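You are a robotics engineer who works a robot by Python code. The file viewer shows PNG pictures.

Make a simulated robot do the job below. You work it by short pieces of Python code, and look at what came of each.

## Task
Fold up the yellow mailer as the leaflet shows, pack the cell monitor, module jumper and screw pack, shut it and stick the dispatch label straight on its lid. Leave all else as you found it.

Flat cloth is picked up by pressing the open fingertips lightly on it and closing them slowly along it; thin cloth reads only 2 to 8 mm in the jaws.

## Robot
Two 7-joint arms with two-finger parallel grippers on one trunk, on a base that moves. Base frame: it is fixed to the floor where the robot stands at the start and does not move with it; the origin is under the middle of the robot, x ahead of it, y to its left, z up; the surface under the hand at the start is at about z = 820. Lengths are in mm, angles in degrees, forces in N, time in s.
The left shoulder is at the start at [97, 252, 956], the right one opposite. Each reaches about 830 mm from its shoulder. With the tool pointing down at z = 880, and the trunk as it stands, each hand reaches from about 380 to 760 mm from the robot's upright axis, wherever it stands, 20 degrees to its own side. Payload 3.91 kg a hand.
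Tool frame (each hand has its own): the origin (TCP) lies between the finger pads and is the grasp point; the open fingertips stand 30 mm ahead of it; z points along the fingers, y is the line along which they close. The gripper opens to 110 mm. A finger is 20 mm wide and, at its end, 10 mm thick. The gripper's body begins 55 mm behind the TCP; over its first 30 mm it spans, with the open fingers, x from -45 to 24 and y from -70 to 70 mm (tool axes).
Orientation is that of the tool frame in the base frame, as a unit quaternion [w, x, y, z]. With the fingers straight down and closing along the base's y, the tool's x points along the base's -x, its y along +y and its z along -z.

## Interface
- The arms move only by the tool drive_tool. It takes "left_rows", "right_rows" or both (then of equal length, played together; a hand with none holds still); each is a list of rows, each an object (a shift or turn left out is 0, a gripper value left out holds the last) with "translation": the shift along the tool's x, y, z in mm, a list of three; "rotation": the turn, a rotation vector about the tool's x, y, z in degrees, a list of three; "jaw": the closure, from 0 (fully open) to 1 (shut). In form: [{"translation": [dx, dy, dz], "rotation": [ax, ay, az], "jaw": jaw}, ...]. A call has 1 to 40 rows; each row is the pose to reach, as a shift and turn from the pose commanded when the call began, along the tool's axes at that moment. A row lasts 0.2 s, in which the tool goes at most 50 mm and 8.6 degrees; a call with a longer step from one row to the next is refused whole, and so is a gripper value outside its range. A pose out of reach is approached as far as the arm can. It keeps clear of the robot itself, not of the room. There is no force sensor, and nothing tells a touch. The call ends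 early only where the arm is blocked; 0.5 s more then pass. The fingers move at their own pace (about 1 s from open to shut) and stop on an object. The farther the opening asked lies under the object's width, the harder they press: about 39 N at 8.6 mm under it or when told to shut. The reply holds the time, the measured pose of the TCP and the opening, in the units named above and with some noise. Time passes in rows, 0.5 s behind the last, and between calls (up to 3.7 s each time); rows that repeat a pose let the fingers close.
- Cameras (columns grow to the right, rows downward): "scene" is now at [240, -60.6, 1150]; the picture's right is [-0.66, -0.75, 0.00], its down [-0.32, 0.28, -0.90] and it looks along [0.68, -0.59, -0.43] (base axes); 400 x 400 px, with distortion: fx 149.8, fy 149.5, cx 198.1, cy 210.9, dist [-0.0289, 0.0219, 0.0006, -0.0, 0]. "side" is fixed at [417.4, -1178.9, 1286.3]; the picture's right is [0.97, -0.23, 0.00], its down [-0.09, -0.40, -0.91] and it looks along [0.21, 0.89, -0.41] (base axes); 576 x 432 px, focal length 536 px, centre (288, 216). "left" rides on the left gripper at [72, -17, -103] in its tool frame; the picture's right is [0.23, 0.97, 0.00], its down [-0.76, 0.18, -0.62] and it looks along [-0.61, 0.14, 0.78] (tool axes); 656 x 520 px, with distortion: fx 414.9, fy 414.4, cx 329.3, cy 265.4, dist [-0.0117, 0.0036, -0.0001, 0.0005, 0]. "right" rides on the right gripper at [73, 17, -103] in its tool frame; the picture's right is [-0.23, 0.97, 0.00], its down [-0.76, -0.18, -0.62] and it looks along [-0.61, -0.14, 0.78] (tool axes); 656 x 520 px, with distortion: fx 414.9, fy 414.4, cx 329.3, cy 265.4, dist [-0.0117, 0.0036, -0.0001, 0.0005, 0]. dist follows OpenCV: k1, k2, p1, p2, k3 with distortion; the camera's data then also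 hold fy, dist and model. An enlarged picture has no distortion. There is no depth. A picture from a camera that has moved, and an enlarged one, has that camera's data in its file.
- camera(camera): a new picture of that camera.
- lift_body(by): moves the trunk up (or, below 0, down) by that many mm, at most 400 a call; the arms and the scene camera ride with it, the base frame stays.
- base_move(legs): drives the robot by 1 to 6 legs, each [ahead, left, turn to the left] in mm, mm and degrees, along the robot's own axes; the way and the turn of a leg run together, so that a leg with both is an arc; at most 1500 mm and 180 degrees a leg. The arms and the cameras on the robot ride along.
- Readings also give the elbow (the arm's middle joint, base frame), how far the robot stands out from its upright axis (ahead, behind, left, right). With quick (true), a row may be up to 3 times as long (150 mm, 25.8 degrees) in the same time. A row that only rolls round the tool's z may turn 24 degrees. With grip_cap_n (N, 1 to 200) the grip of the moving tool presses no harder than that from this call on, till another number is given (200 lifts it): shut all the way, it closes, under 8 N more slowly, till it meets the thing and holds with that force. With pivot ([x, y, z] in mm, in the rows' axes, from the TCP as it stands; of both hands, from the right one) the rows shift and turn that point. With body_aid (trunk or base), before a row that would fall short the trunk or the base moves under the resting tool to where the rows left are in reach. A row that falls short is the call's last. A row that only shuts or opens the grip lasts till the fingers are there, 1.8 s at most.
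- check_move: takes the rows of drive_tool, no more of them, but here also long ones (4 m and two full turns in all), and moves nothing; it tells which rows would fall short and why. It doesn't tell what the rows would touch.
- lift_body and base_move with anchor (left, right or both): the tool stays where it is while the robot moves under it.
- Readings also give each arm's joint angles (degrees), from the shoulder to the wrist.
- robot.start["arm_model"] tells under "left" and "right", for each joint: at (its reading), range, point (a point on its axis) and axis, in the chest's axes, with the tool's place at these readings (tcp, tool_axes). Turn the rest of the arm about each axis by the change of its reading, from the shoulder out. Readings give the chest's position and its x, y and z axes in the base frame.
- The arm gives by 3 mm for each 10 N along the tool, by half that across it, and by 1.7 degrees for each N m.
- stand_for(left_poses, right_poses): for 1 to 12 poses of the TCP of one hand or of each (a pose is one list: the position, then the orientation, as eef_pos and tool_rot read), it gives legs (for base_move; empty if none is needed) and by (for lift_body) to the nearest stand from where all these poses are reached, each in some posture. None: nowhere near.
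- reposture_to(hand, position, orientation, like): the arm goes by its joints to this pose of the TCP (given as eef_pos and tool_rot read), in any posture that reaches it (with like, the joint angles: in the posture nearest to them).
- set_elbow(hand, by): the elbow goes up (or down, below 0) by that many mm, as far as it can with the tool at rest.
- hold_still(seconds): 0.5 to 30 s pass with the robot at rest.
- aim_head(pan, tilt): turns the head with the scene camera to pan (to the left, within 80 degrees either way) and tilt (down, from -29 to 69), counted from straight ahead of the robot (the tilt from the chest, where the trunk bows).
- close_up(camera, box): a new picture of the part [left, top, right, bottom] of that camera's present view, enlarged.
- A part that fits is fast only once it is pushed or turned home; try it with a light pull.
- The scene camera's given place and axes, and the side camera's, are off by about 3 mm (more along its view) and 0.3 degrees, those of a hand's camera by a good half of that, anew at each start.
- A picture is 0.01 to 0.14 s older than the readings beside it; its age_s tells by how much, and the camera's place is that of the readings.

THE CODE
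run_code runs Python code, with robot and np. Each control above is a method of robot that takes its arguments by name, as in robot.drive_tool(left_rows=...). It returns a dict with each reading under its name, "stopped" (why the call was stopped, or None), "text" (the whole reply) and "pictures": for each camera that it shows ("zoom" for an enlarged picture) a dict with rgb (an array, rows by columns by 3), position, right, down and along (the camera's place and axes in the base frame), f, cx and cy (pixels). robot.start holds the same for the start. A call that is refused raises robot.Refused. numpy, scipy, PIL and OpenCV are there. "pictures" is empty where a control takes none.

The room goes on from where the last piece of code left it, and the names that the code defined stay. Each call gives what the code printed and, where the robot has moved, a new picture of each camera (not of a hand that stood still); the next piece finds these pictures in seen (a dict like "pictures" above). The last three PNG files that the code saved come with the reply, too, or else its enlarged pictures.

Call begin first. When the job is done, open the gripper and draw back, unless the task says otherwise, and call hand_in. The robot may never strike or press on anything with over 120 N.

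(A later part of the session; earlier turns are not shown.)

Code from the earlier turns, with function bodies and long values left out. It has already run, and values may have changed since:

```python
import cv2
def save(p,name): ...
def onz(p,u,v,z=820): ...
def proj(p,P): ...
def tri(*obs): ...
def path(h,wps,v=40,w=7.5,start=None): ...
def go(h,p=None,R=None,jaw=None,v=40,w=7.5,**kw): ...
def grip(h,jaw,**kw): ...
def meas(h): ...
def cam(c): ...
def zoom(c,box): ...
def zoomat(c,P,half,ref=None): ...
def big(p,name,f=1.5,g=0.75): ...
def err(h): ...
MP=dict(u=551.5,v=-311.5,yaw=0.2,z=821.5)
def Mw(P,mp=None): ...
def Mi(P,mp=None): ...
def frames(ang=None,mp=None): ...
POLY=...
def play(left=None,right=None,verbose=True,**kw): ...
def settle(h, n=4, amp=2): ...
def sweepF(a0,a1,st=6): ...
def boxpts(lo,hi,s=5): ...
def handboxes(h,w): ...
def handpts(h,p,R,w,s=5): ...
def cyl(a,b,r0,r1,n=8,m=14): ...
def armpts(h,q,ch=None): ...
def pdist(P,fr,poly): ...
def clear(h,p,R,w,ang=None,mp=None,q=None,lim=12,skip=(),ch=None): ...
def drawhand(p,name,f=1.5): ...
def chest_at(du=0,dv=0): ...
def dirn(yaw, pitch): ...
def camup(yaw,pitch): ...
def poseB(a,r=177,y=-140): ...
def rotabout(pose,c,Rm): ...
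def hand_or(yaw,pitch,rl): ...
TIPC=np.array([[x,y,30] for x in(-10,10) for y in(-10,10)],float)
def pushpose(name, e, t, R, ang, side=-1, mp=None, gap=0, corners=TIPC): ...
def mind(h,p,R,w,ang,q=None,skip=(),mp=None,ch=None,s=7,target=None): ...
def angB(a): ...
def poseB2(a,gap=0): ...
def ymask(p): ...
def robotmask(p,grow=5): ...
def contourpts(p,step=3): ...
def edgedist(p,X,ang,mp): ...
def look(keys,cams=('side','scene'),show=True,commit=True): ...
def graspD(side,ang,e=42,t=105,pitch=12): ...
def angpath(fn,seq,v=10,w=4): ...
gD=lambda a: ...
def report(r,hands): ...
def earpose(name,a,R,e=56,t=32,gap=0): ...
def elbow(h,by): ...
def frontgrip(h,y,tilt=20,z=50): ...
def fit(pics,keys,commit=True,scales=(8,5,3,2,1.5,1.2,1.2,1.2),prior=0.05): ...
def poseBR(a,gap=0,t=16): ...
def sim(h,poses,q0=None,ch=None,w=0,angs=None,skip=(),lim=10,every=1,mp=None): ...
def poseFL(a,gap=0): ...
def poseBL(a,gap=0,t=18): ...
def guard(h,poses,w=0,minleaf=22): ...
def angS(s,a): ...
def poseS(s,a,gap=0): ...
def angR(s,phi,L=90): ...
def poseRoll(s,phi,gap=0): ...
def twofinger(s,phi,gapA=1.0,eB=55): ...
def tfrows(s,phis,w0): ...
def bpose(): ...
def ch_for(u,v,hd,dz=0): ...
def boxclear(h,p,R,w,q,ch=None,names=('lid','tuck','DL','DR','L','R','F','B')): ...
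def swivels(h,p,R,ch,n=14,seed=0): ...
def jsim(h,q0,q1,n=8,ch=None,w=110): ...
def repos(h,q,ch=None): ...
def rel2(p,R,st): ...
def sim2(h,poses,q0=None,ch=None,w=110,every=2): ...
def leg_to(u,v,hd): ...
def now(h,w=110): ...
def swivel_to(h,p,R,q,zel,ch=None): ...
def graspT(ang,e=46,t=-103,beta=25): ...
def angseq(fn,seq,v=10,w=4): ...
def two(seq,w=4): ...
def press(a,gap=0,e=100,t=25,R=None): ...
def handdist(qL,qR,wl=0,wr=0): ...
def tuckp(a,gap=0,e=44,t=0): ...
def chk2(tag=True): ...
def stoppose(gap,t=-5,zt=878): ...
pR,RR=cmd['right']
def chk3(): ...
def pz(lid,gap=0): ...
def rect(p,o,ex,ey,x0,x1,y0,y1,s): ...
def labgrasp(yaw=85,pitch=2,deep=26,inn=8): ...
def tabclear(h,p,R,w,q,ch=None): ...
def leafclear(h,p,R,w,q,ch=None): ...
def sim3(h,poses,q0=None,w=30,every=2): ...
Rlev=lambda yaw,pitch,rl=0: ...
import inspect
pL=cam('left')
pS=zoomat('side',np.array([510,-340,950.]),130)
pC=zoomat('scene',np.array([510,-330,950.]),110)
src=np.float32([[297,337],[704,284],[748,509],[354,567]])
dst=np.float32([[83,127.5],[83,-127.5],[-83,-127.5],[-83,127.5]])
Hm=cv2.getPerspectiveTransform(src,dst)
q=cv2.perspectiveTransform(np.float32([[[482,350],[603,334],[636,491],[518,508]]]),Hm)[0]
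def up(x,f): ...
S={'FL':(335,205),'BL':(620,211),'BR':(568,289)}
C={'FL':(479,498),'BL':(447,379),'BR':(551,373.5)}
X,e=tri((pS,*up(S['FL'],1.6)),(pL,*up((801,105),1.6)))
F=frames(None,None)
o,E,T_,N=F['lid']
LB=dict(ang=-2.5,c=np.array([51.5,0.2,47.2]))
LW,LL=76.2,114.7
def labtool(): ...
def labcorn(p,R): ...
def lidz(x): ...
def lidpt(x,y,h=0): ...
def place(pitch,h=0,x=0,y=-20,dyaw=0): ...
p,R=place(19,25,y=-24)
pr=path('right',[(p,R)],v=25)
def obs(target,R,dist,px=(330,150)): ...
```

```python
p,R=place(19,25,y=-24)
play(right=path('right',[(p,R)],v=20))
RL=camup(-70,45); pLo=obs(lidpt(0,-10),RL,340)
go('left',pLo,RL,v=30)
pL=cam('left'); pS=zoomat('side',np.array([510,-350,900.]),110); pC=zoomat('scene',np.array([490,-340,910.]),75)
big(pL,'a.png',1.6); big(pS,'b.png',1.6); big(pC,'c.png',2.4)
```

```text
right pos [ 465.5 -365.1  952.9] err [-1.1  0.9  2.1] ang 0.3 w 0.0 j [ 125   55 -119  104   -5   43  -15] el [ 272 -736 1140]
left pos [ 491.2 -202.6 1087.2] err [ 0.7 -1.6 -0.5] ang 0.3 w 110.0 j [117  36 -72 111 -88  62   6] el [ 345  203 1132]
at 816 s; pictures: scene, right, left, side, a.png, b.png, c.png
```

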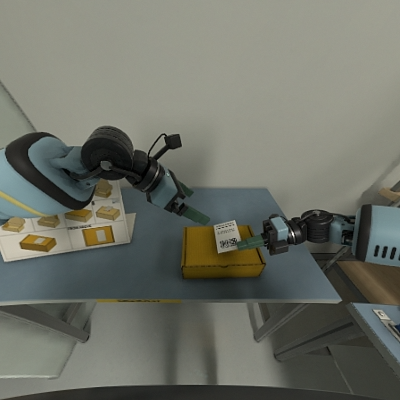

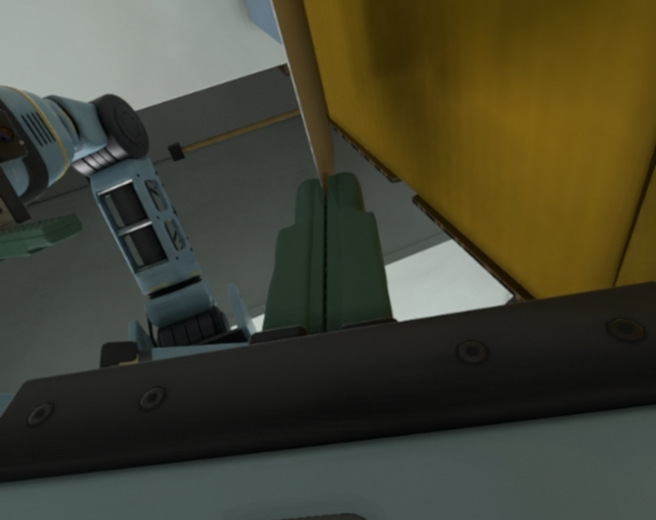

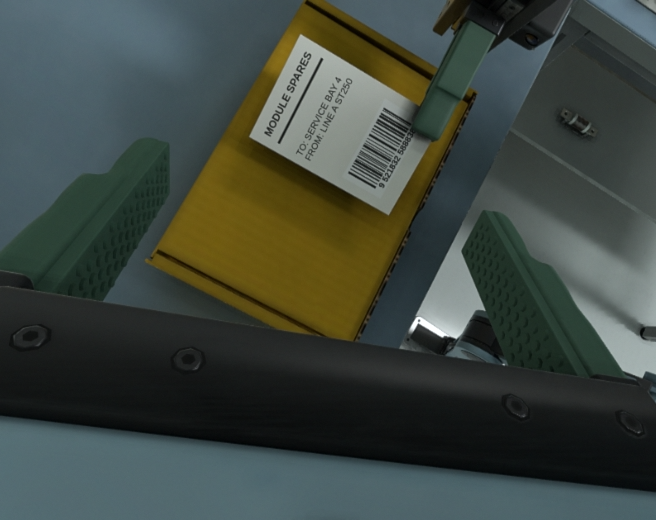

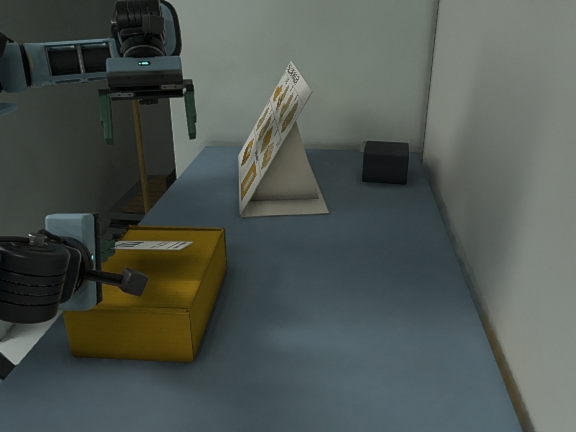

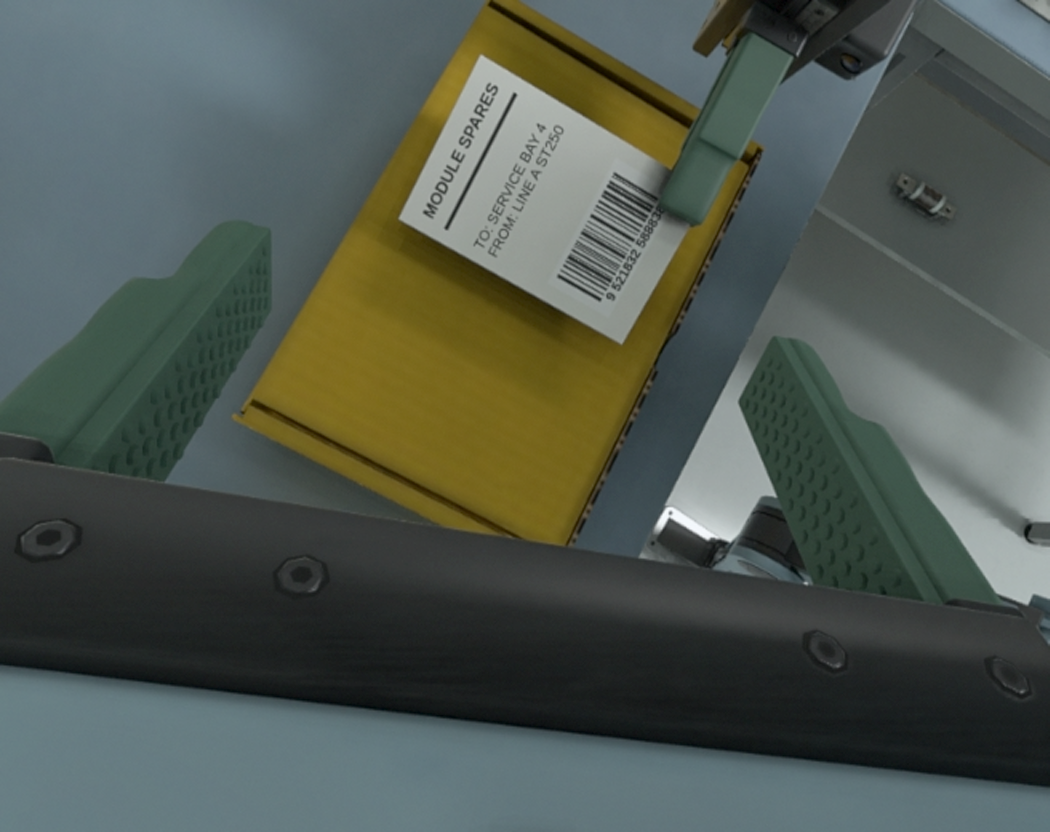

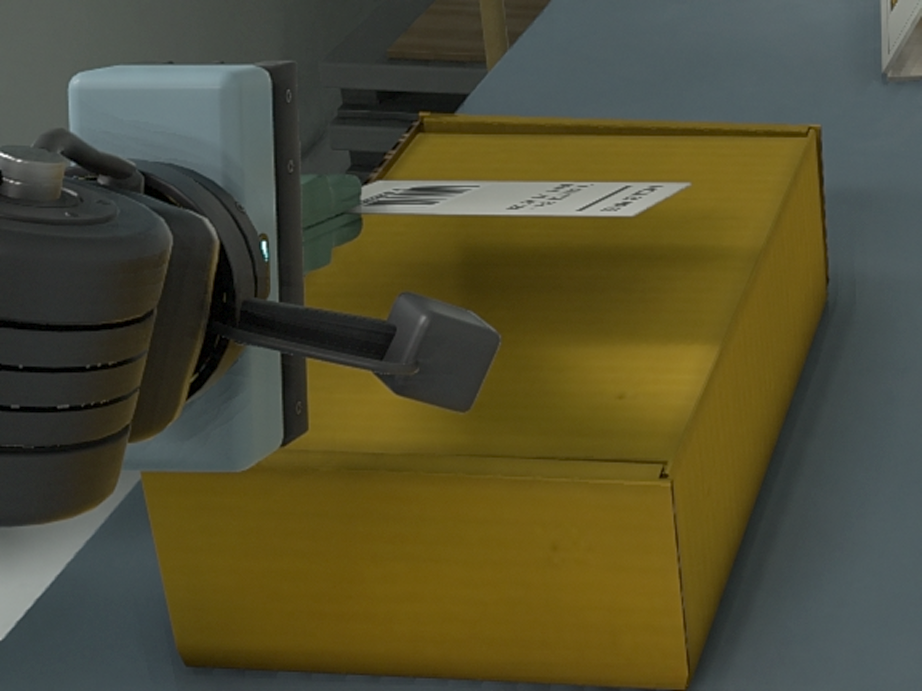

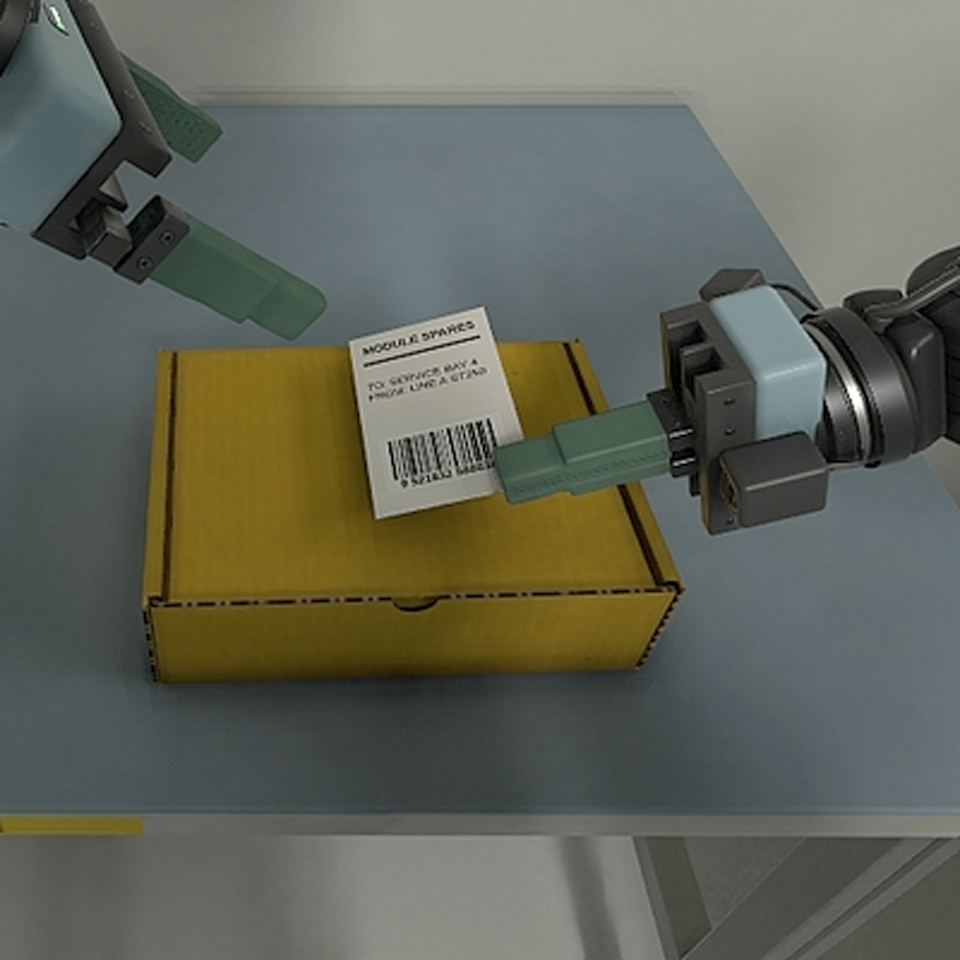

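```python
L_={'FL':(622,344),'BL':(399,218),'BR':(481,56),'bBL':(233,416),'bBR':(489,2),'bFR':(762,151)}
C_={'FL':(376,518),'BL':(348.5,341),'BR':(485,307),'bBL':(158,350),'bBR':(579,340),'bFR':(685,587),'bFL':(143,603)}
S_={'BL':(691,183),'BR':(633,217),'bBL':(820,126),'bBR':(672,478),'bFL':(421,113)}
p,R=meas('right'); lc=labcorn(p,R)
for k in C_:
    o_=[(pp,*up(D[k],f)) for pp,D,f in ((pL,L_,1.6),(pC,C_,2.4),(pS,S_,1.6)) if k in D]
    X,e=tri(*o_); print(k,X,e,'mailer',Mi(X),'model',Mi(lc[k]) if k in lc else '')
print('left only')
for k in L_:
    z=lc[k][2] if k in lc else 900
    print(k,Mi(onz(pL,*up(L_[k],1.6),z)))
print('scene only')
for k in C_:
    z=lc[k][2] if k in lc else 900
    print(k,Mi(onz(pC,*up(C_[k],2.4),z)))
print('side only')
for k in S_:
    z=lc[k][2] if k in lc else 900
    print(k,Mi(onz(pS,*up(S_[k],1.6),z)))
# rail corners
X,e=tri((pC,*up((660,314),2.4)),(pS,*up((296,62),1.6))); print('rail +x top',R.T@(X-p),e)
zz=zoomat('scene',p+R@np.array([0,0,-65.]),33); big(zz,'a.png',2.4)
im=cv2.resize(zz['rgb'],None,fx=2.4,fy=2.4,interpolation=cv2.INTER_CUBIC); im=np.clip(255*(im/255.)**0.7,0,255).astype(np.uint8).copy()
def drawP(im,pic,P,f,col=(255,0,0),closed=True):
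    q=(proj(pic,P)+0.5)*f-0.5; cv2.polylines(im,[np.round(q*8).astype(np.int32)],closed,col,1,cv2.LINE_AA,3)
for z_,col in((-55,(255,0,0)),(-65,(0,255,0))):
    drawP(im,zz,np.array([[-24,-57,z_],[24,-57,z_],[24,57,z_],[-24,57,z_]])@R.T+p,2.4,col)
drawP(im,zz,np.array([[-10,-10,30],[10,-10,30],[10,10,30],[-10,10,30]])@R.T+p,2.4)
save(im,'b.png')
```

```text
FL [ 453.68 -280.19  928.03] [2.2, 2.2] mailer [-59.62  17.65 106.53] model [-58.51  14.97 102.75]
BL [ 569.14 -276.66  926.72] [2.3, 2.0, 0.8] mailer [ 55.89  16.66 105.22] model [ 56.15  15.07 105.94]
BR [ 571.52 -349.25  950.67] [2.6, 2.3, 1.2] mailer [ 55.42 -55.97 129.17] model [ 55.52 -56.99 130.7 ]
bBL [ 590.13 -166.08  898.22] [2.4, 2.3, 0.6] mailer [ 81.2  126.33  76.72] model 
bBR [ 598.53 -416.3   896.97] [5.2, 5.2, 2.2] mailer [  79.79 -124.03   75.47] model 
bFR [ 433.51 -423.71  902.09] [3.0, 3.0] mailer [ -85.4  -124.97   80.59] model 
bFL [ 427.16 -174.55  899.85] [0.5, 0.5] mailer [-81.98 124.26  78.35] model 
left only
FL [-60.59  18.62 102.75]
BL [ 53.98  18.68 105.94]
BR [ 53.   -52.63 130.7 ]
bBL [ 79.45 128.41  78.5 ]
bBR [  75.87 -115.81   78.5 ]
bFR [ -86.26 -122.9    78.5 ]
scene only
FL [-56.2   14.79 102.75]
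BL [ 56.91  14.99 105.94]
BR [ 55.78 -57.68 130.7 ]
bBL [ 80.3  123.93  78.5 ]
bBR [  79.69 -128.28   78.5 ]
bFR [ -82.51 -129.32   78.5 ]
bFL [-81.62 124.5   78.5 ]
side only
BL [ 57.17  15.13 105.94]
BR [ 57.42 -58.41 130.7 ]
bBL [ 82.58 122.7   78.5 ]
bBR [  82.72 -126.54   78.5 ]
bFL [-82.   123.26  78.5 ]
rail +x top [ 25.6  -54.07 -57.93] [0.4, 0.4]
at 816 s; pictures: a.png, b.png
```

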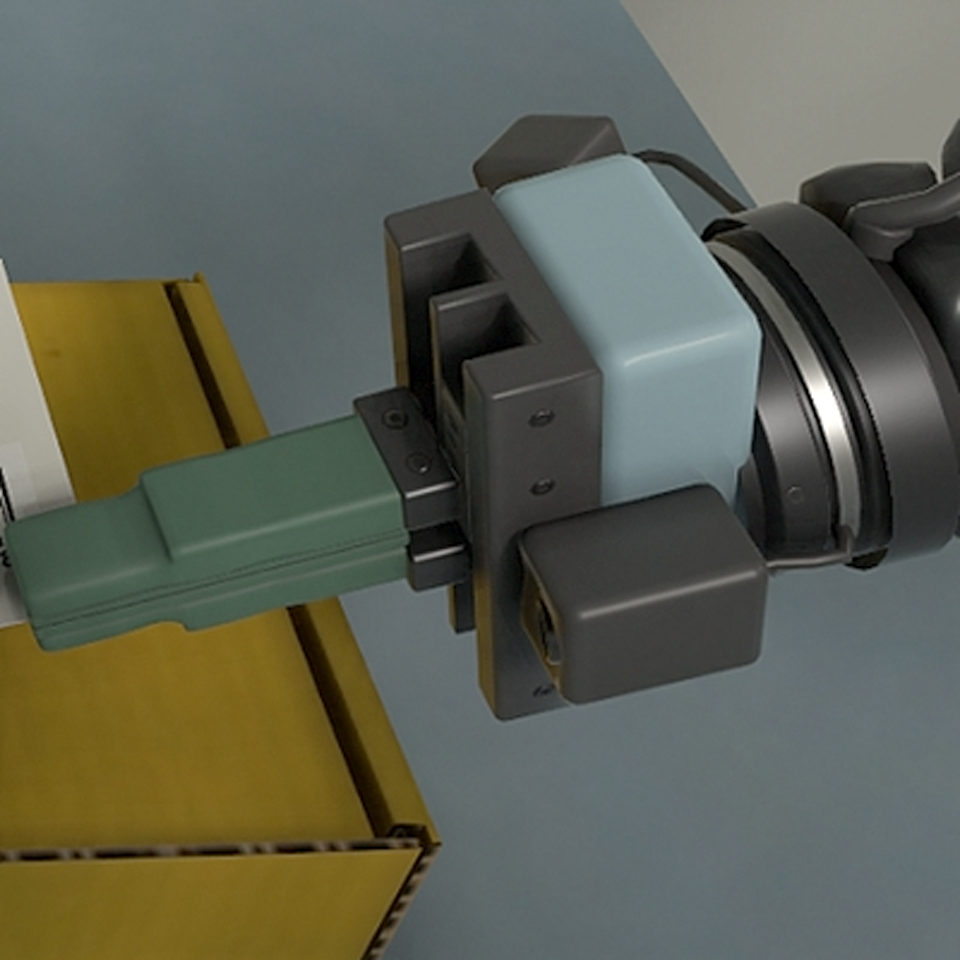

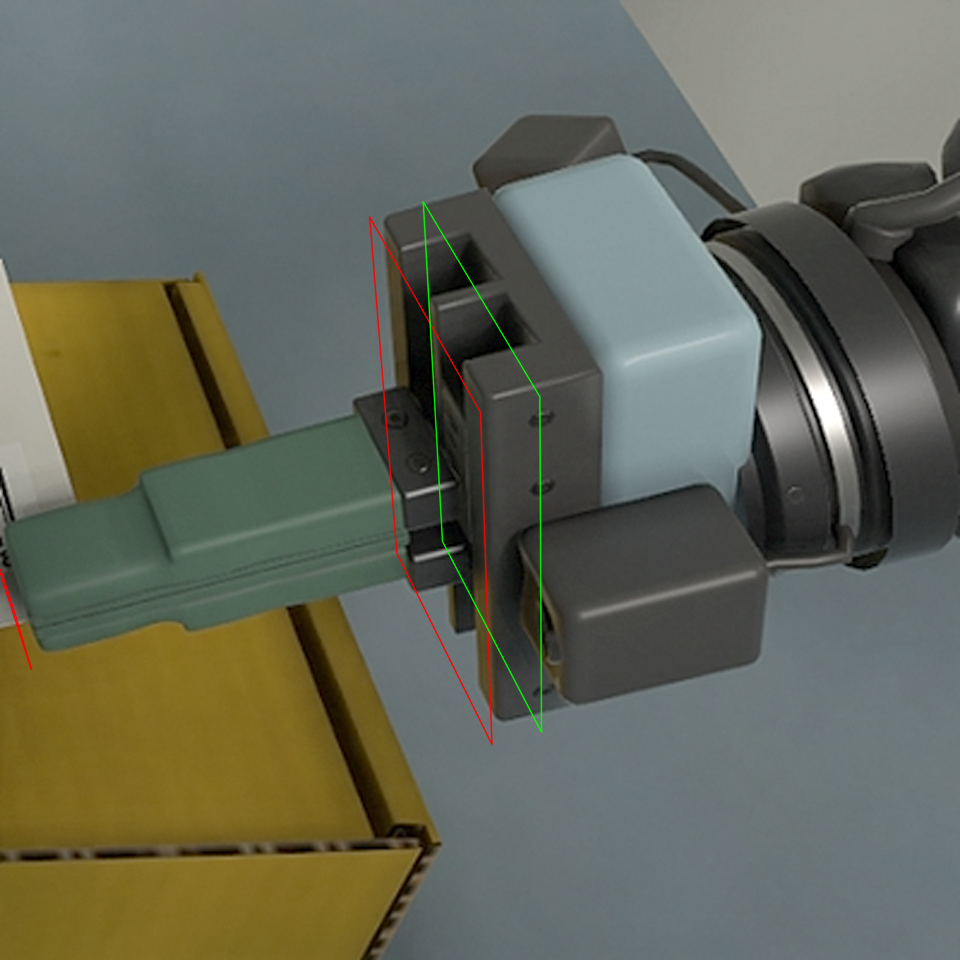

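```python
print(TIPC)
XO,YO=-1.3,-21.6
pP,RP_=place(17,0,XO,YO)
qR=sim('right',path('right',[(pP,RP_)]),lim=8)
def tippose(P,R):
    # TCP pose such that the middle of the lowest tip edge is at P
    c=TIPC@R.T; i=np.argsort(c[:,2])[:2]; m=c[i].mean(0); return np.array(P)-m
for yaw,pit in ((-88,55),(-80,55),(-88,60),(-70,55)):
    RL=camup(yaw,pit); P=lidpt(-35,YO+38.1-6.5,2.3); pp=tippose(P,RL); print(yaw,pit,pp)
    pl_=path('left',[(pp+[0,0,30],RL),(pp,RL)]); qL=sim('left',pl_,w=0,every=10); print(handdist(qL,qR))
```

```text
[[-10. -10.  30.]
 [-10.  10.  30.]
 [ 10. -10.  30.]
 [ 10.  10.  30.]]
0 [ 465. -365.  923.] e0 [ 119   55 -117  102   -3   43  -21] el [ 275 -732 1115] ['f+/lid 7', 'body/R 3', 'body/R1 3'] 
-88 55 [ 478.27 -277.86  929.82]
0 [ 487. -220. 1056.] e0 [115  33 -74 109 -89  62   2] el [ 352  185 1118] [] (237, 'fore')
4 [ 478. -278.  930.] e0 [107  21 -83  99 -92  60 -14] el [ 372  122 1067] ['f+/lid 2', 'f-/lid 2'] (197, 'fore')
31.0
-80 55 [ 477.02 -277.99  929.82]
0 [ 487. -220. 1056.] e0 [115  33 -74 110 -91  62   5] el [ 352  185 1119] [] (240, 'fore')
4 [ 477. -278.  930.] e0 [107  22 -84 102 -99  59  -1] el [ 372  125 1070] ['f+/lid 2', 'f-/lid 2'] (205, 'fore')
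30.0
-88 60 [ 478.36 -280.54  930.49]
0 [ 487. -221. 1056.] e0 [115  32 -74 109 -89  63   2] el [ 354  181 1121] [] (239, 'fore')
4 [ 478. -281.  930.] e0 [109  19 -84  97 -92  64 -12] el [ 378  107 1079] ['f+/lid 2', 'f-/lid 2'] (205, 'fore')
31.0
-70 55 [ 475.5  -278.4   929.82]
0 [ 487. -220. 1056.] e0 [116  33 -75 111 -93  62   9] el [ 351  186 1122] [] (243, 'fore')
4 [ 475. -278.  930.] e0 [ 108   22  -86  106 -107   59   16] el [ 373  125 1075] ['f+/lid 2', 'f-/lid 2'] (215, 'fore')
29.0
at 816 s; pictures: none, as the robot has not moved
```

```python
settle('right')
p,R=place(17,12,XO,YO-1); go('right',p,R,v=8)
p,R=place(17,4,XO,YO); go('right',p,R,v=4)
grip('left',1.0)
def views(n='abc'):
    global pL,pS,pC,pR
    pL=cam('left'); pS=zoomat('side',lidpt(0,-20),70); pC=zoomat('scene',lidpt(-10,-45),62); pR=cam('right')
    big(pL,'a.png',1.6); big(pS,'b.png',1.6); big(pC,'c.png',2.4)
views()
print({k:Mi(v)-[0,0,lidz(Mi(v)[0])-821.5] for k,v in labcorn(*meas('right')).items()})
```

```text
right bias [-0.36  0.14  1.38] [ 0.01  0.03 -0.28]
right pos [ 467.  -365.4  934.4] err [ 1.6  0.2 -0.5] ang 0.3 w 0.0 j [ 120   55 -117  103   -3   44  -19] el [ 274 -734 1120]
right pos [ 466.5 -364.6  926.4] err [ 1.2 -0.1 -0.5] ang 0.3 w 0.0 j [ 119   55 -117  102   -3   44  -20] el [ 278 -730 1114]
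left pos [ 491.3 -202.6 1087.1] err [ 0.9 -1.7 -0.6] ang 0.2 w 0.2 j [117  36 -72 111 -88  62   6] el [ 345  203 1132]
{'FL': array([-57.63,  16.65,   3.92]), 'BL': array([57.06, 16.75,  3.28]), 'BR': array([ 56.74, -56.15,  25.46]), 'FR': array([-57.94, -56.25,  26.1 ])}
at 824 s; pictures: scene, right, left, side, a.png, b.png, c.png
```

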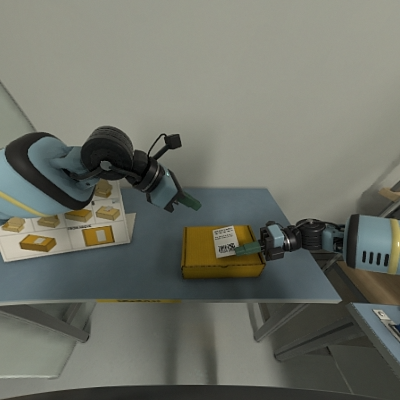

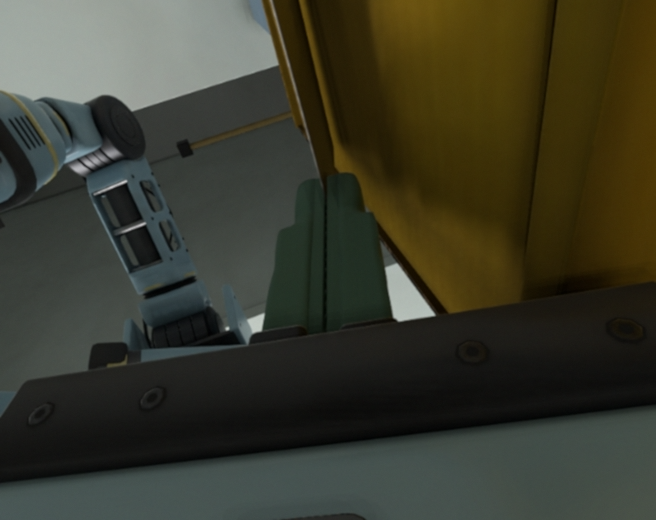

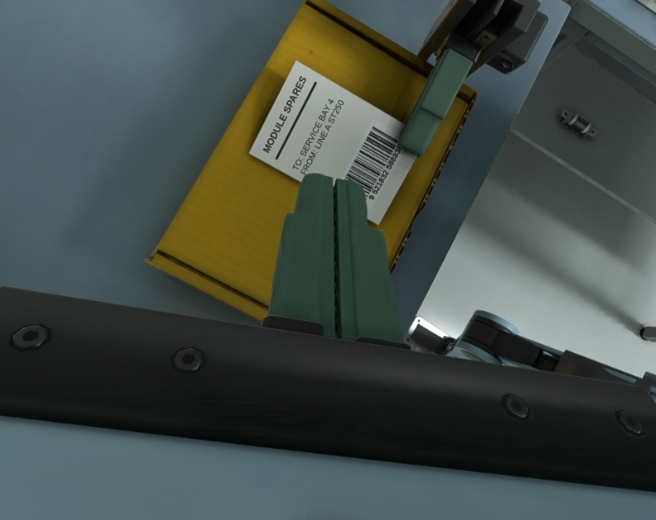

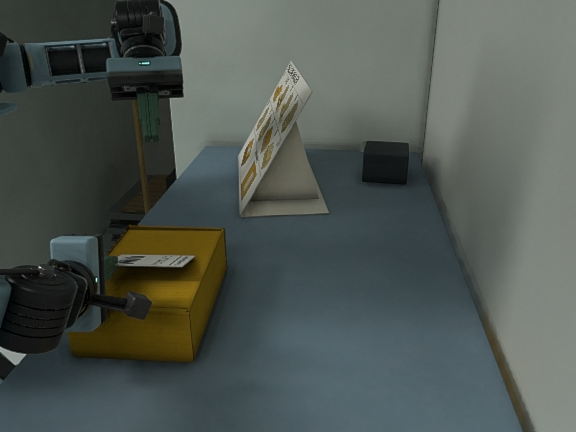

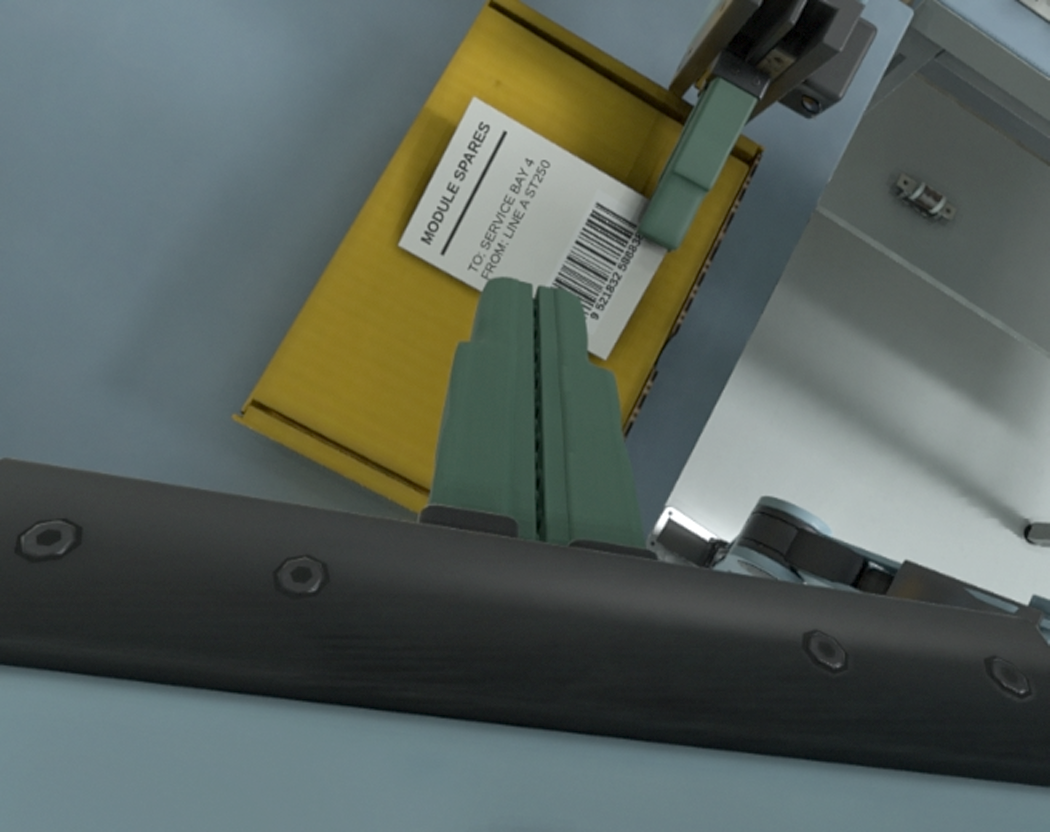

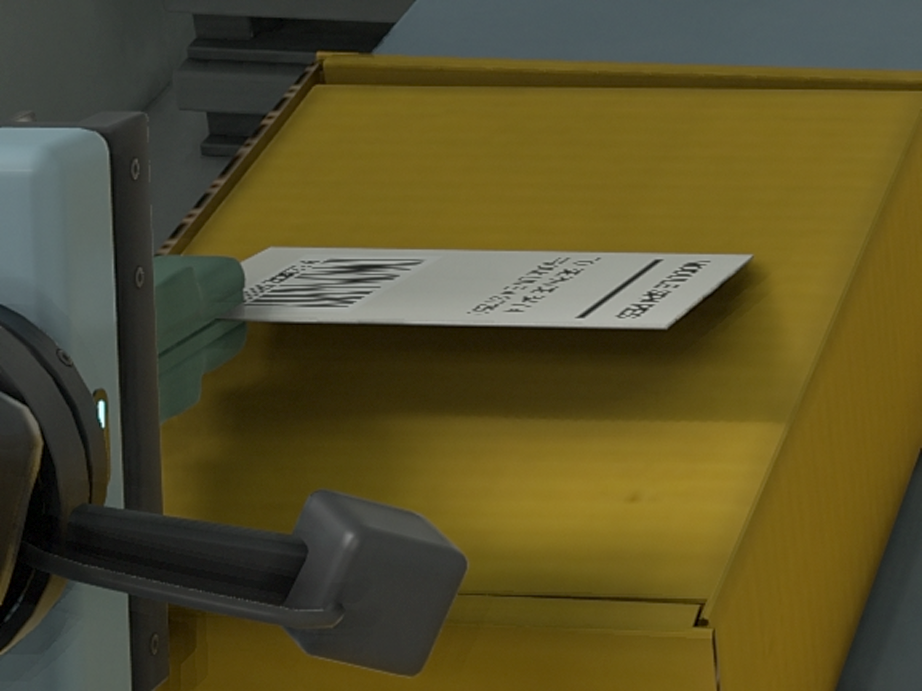

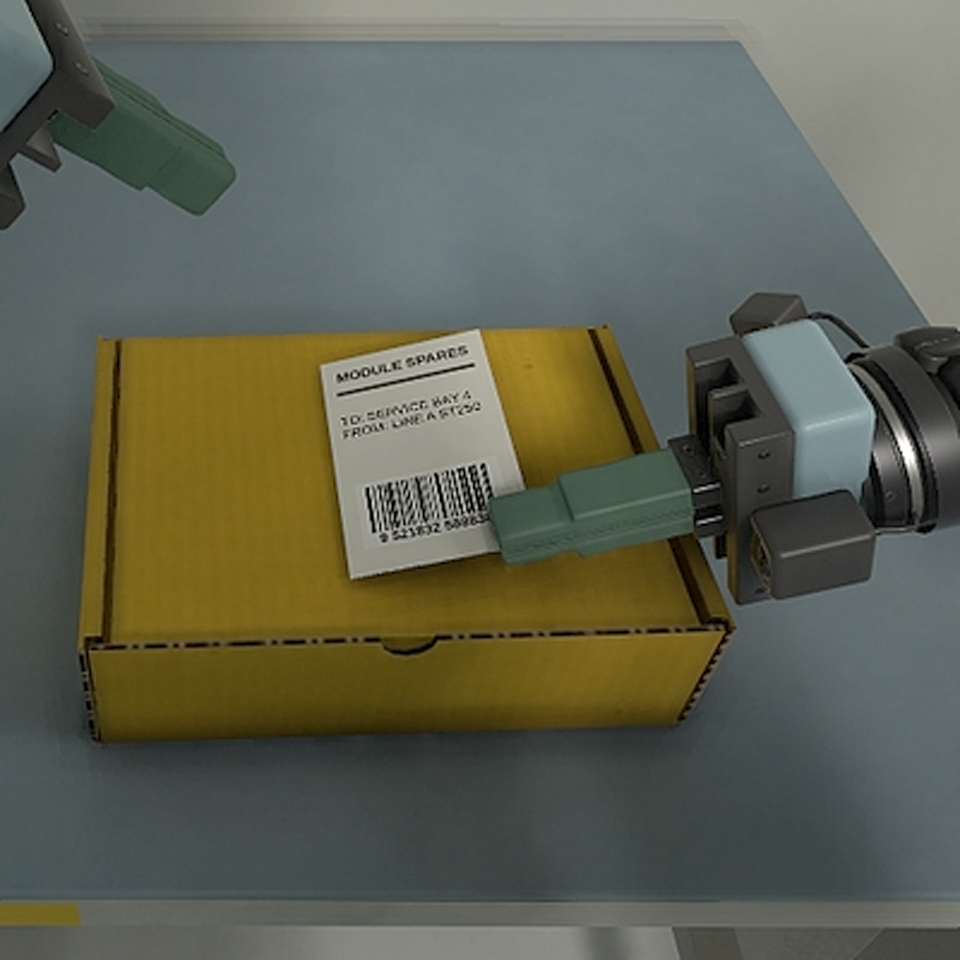

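```python
zr0=zoom('right',[250,0,410,127])
p,R=place(17,0.8,XO-0.5,YO); go('right',p,R,v=2)
print({k:Mi(v)-[0,0,lidz(Mi(v)[0])-821.5] for k,v in labcorn(*meas('right')).items()})
zr1=zoom('right',[250,0,410,127])
RPIN=camup(-88,55); Ppin=lidpt(-33,YO+38.1-6.5,2.3); pPin=tippose(Ppin,RPIN)
play(left=path('left',[(pPin+[0,0,40],RPIN),(pPin+[0,0,15],RPIN)],v=25))
settle('left')
views()
save(np.clip(255*(np.hstack([zr0['rgb'],zr1['rgb']])/255.)**0.6,0,255).astype(np.uint8),'b.png')
```

```text
right pos [ 466.1 -363.6  922.7] err [ 1.2  1.  -1. ] ang 0.3 w 0.0 j [ 118   55 -116  102   -3   44  -20] el [ 276 -733 1112]
{'FL': array([-58.06,  17.53,   0.48]), 'BL': array([56.62, 17.67,  0.1 ]), 'BR': array([ 56.28, -55.31,  22.05]), 'FR': array([-58.4 , -55.44,  22.43])}
left pos [ 481.6 -277.   947.1] err [1.4 0.8 2.2] ang 0.2 w 0.2 j [107  22 -82  98 -91  62 -14] el [ 373  119 1073]
left bias [0.95 0.73 1.54] [-0.05  0.17 -0.03]
at 829 s; pictures: scene, left, side, a.png, c.png, b.png
```

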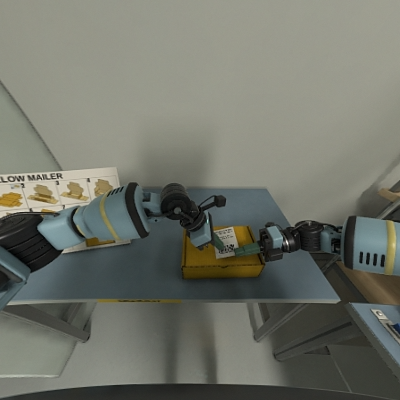

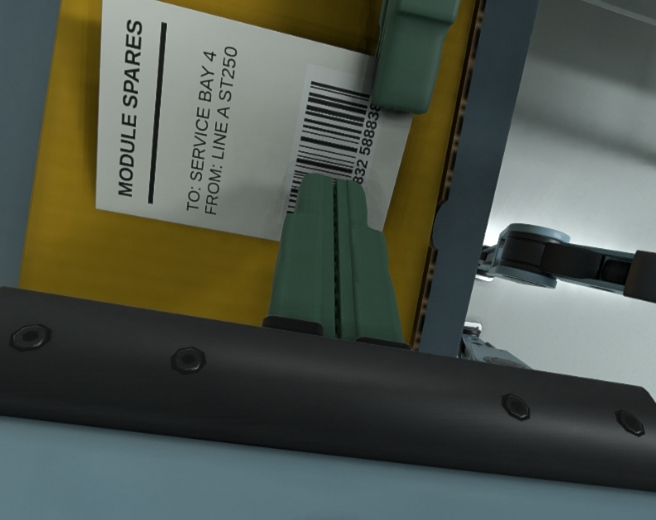

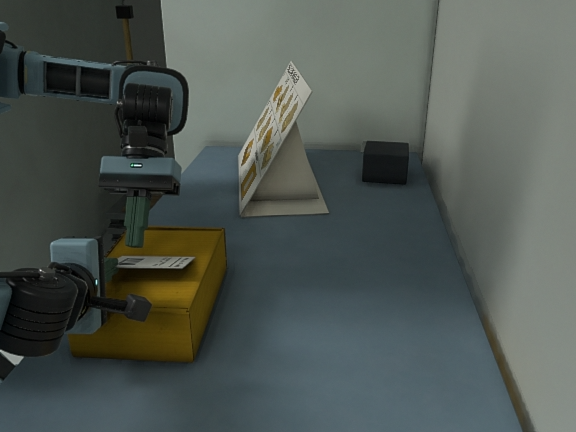

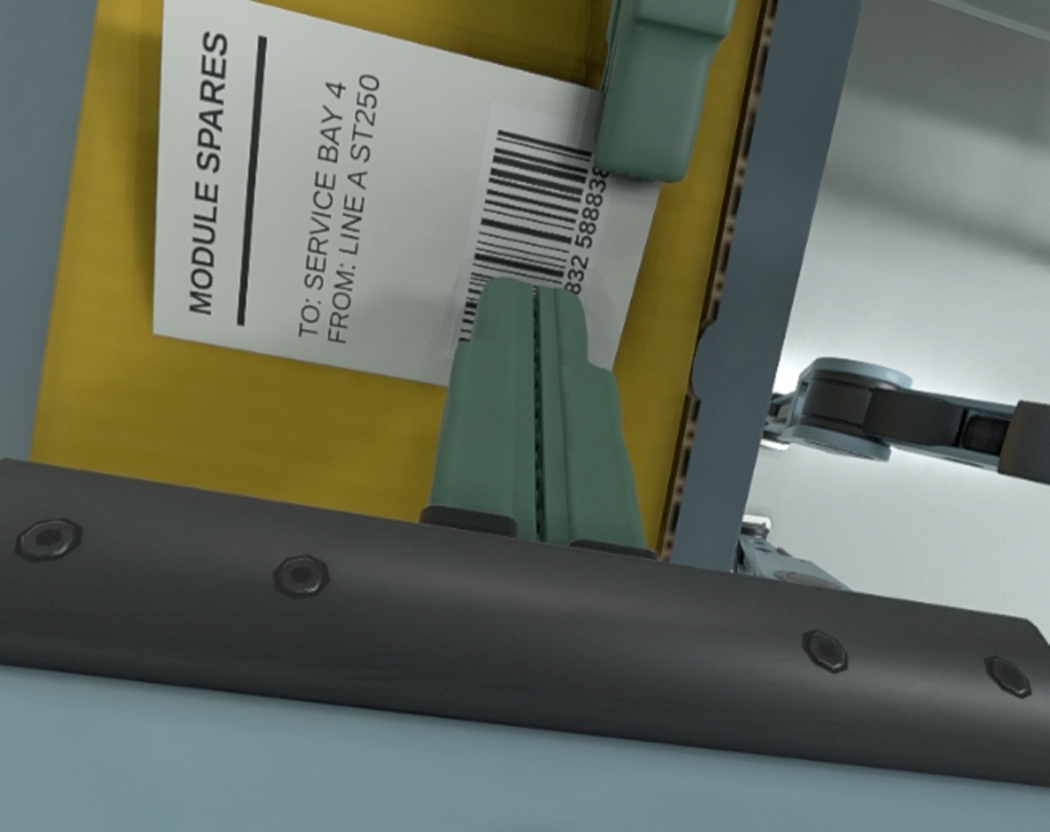

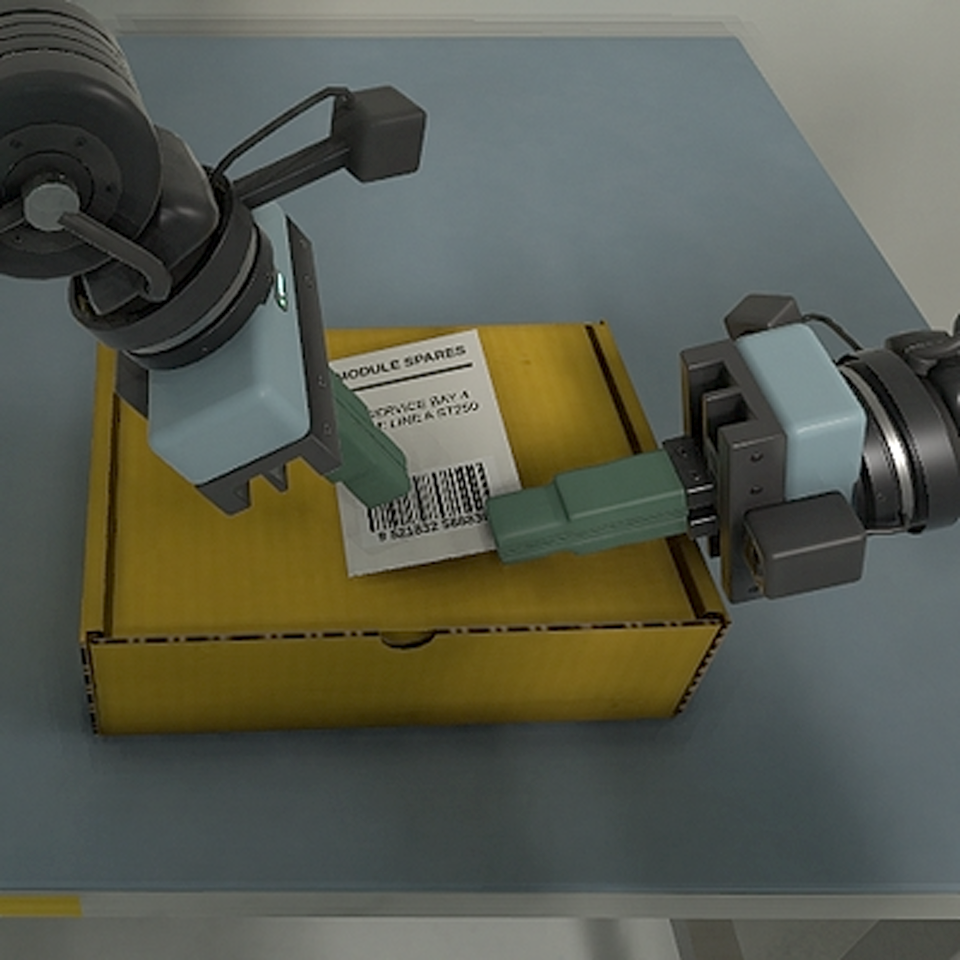

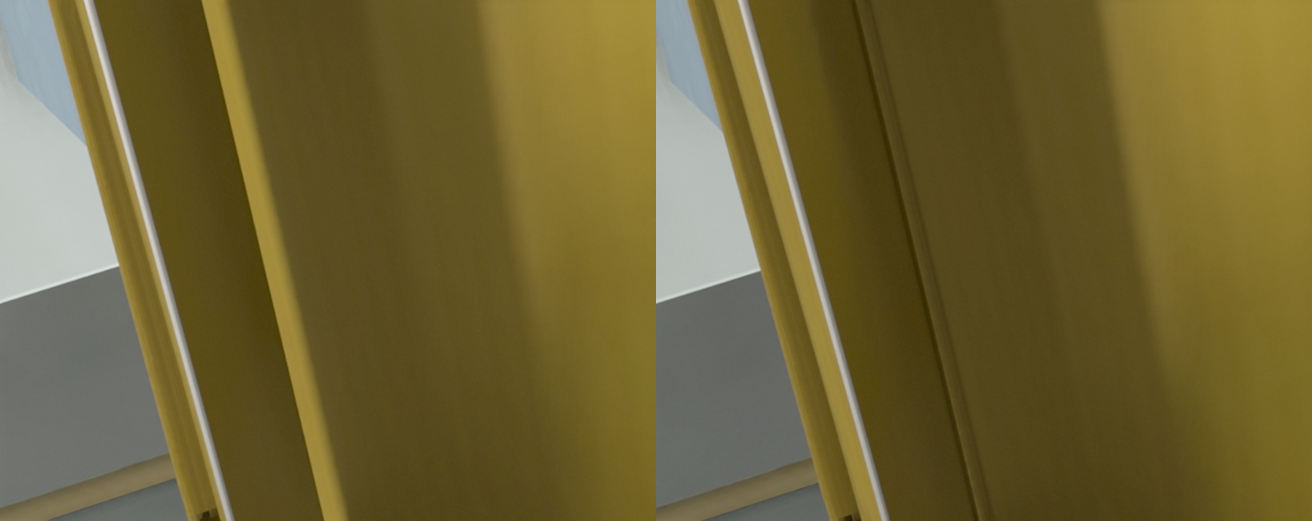

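```python
for px in ((154,334),(447,386)):
    X=onz(pL,*up(px,1.6),898.5); print(Mi(X))
for px in ((93,20),(32,455),(757,50),(668,555)):
    X=onz(pL,*up(px,1.6),899.5); print('box',Mi(X))
p,R=meas('left'); c=TIPC@R.T+p; print([Mi(x) for x in c])
print(proj(pL,c)*1.6)
```

```text
[56.63 21.19 77.  ]
[-16.87  20.94  77.  ]
box [ 80.6  -49.76  78.  ]
box [79.75 55.71 78.  ]
box [-82.75 -83.25  78.  ]
box [-85.3   56.41  78.  ]
[array([-22.06,  10.59,  95.21]), array([-42.06,  10.67,  95.23]), array([-22.11,  -5.76, 106.73]), array([-42.11,  -5.68, 106.75])]
[[477.04 347.66]
 [558.76 363.59]
 [493.58 271.61]
 [581.67 290.29]]
at 829 s; pictures: none, as the robot has not moved
```

```python
def tipz(h='left'):
    p,R=meas(h); c=TIPC@R.T+p; i=np.argsort(c[:,2])[:2]; m=c[i].mean(0); q=Mi(m); return np.array([q[0],q[1],m[2]-lidz(q[0])])
def lab_edge(pic,x0=140,x1=250):
    # sub-pixel row of the label's left (lower in picture) edge
    im=pic['rgb'].astype(float); out=[]
    for x in range(x0,x1,10):
        col=im[100:290,x-2:x+3,2].mean(1); g=col[:-1]-col[1:]
        ys=np.where((col[:-1]>60)&(g>8))[0]
        if len(ys)==0: continue
        y=ys[-1]; w=np.clip(g[max(y-4,0):y+3],0,None); out.append((x,100.5+max(y-4,0)+(w*np.arange(len(w))).sum()/w.sum()))
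    return np.array(out)
for hgt in (8,4,2.0,0.5):
    go('left',tippose(lidpt(-33,13.7,hgt),RPIN),RPIN,v=4,verbose=False)
    pic=cam('left'); e=lab_edge(pic)
    print(hgt,tipz(),err('left'),'edge row',e[:,1].mean().round(2),'right',meas('right')[0])
views(); zr2=zoom('right',[250,0,410,127])
save(np.clip(255*(np.hstack([zr1['rgb'],zr2['rgb']])/255.)**0.6,0,255).astype(np.uint8),'b.png')
```

```text
8 [-33.63  15.14   7.4 ] [-0.61  1.23 -0.56] edge row 214.39 right [ 466.08 -363.62  922.6 ]
4 [-32.81  13.19   3.98] [ 0.29 -0.68  0.04] edge row 216.92 right [ 466.08 -363.62  922.6 ]
2.0 [-33.54  13.63   2.81] [-0.51 -0.22  0.84] edge row 213.95 right [ 466.08 -363.62  922.5 ]
0.5 [-33.57  13.73   2.51] [-0.55 -0.13  2.04] edge row 213.27 right [ 465.96 -363.56  922.5 ]
at 831 s; pictures: scene, left, side, a.png, c.png, b.png
```

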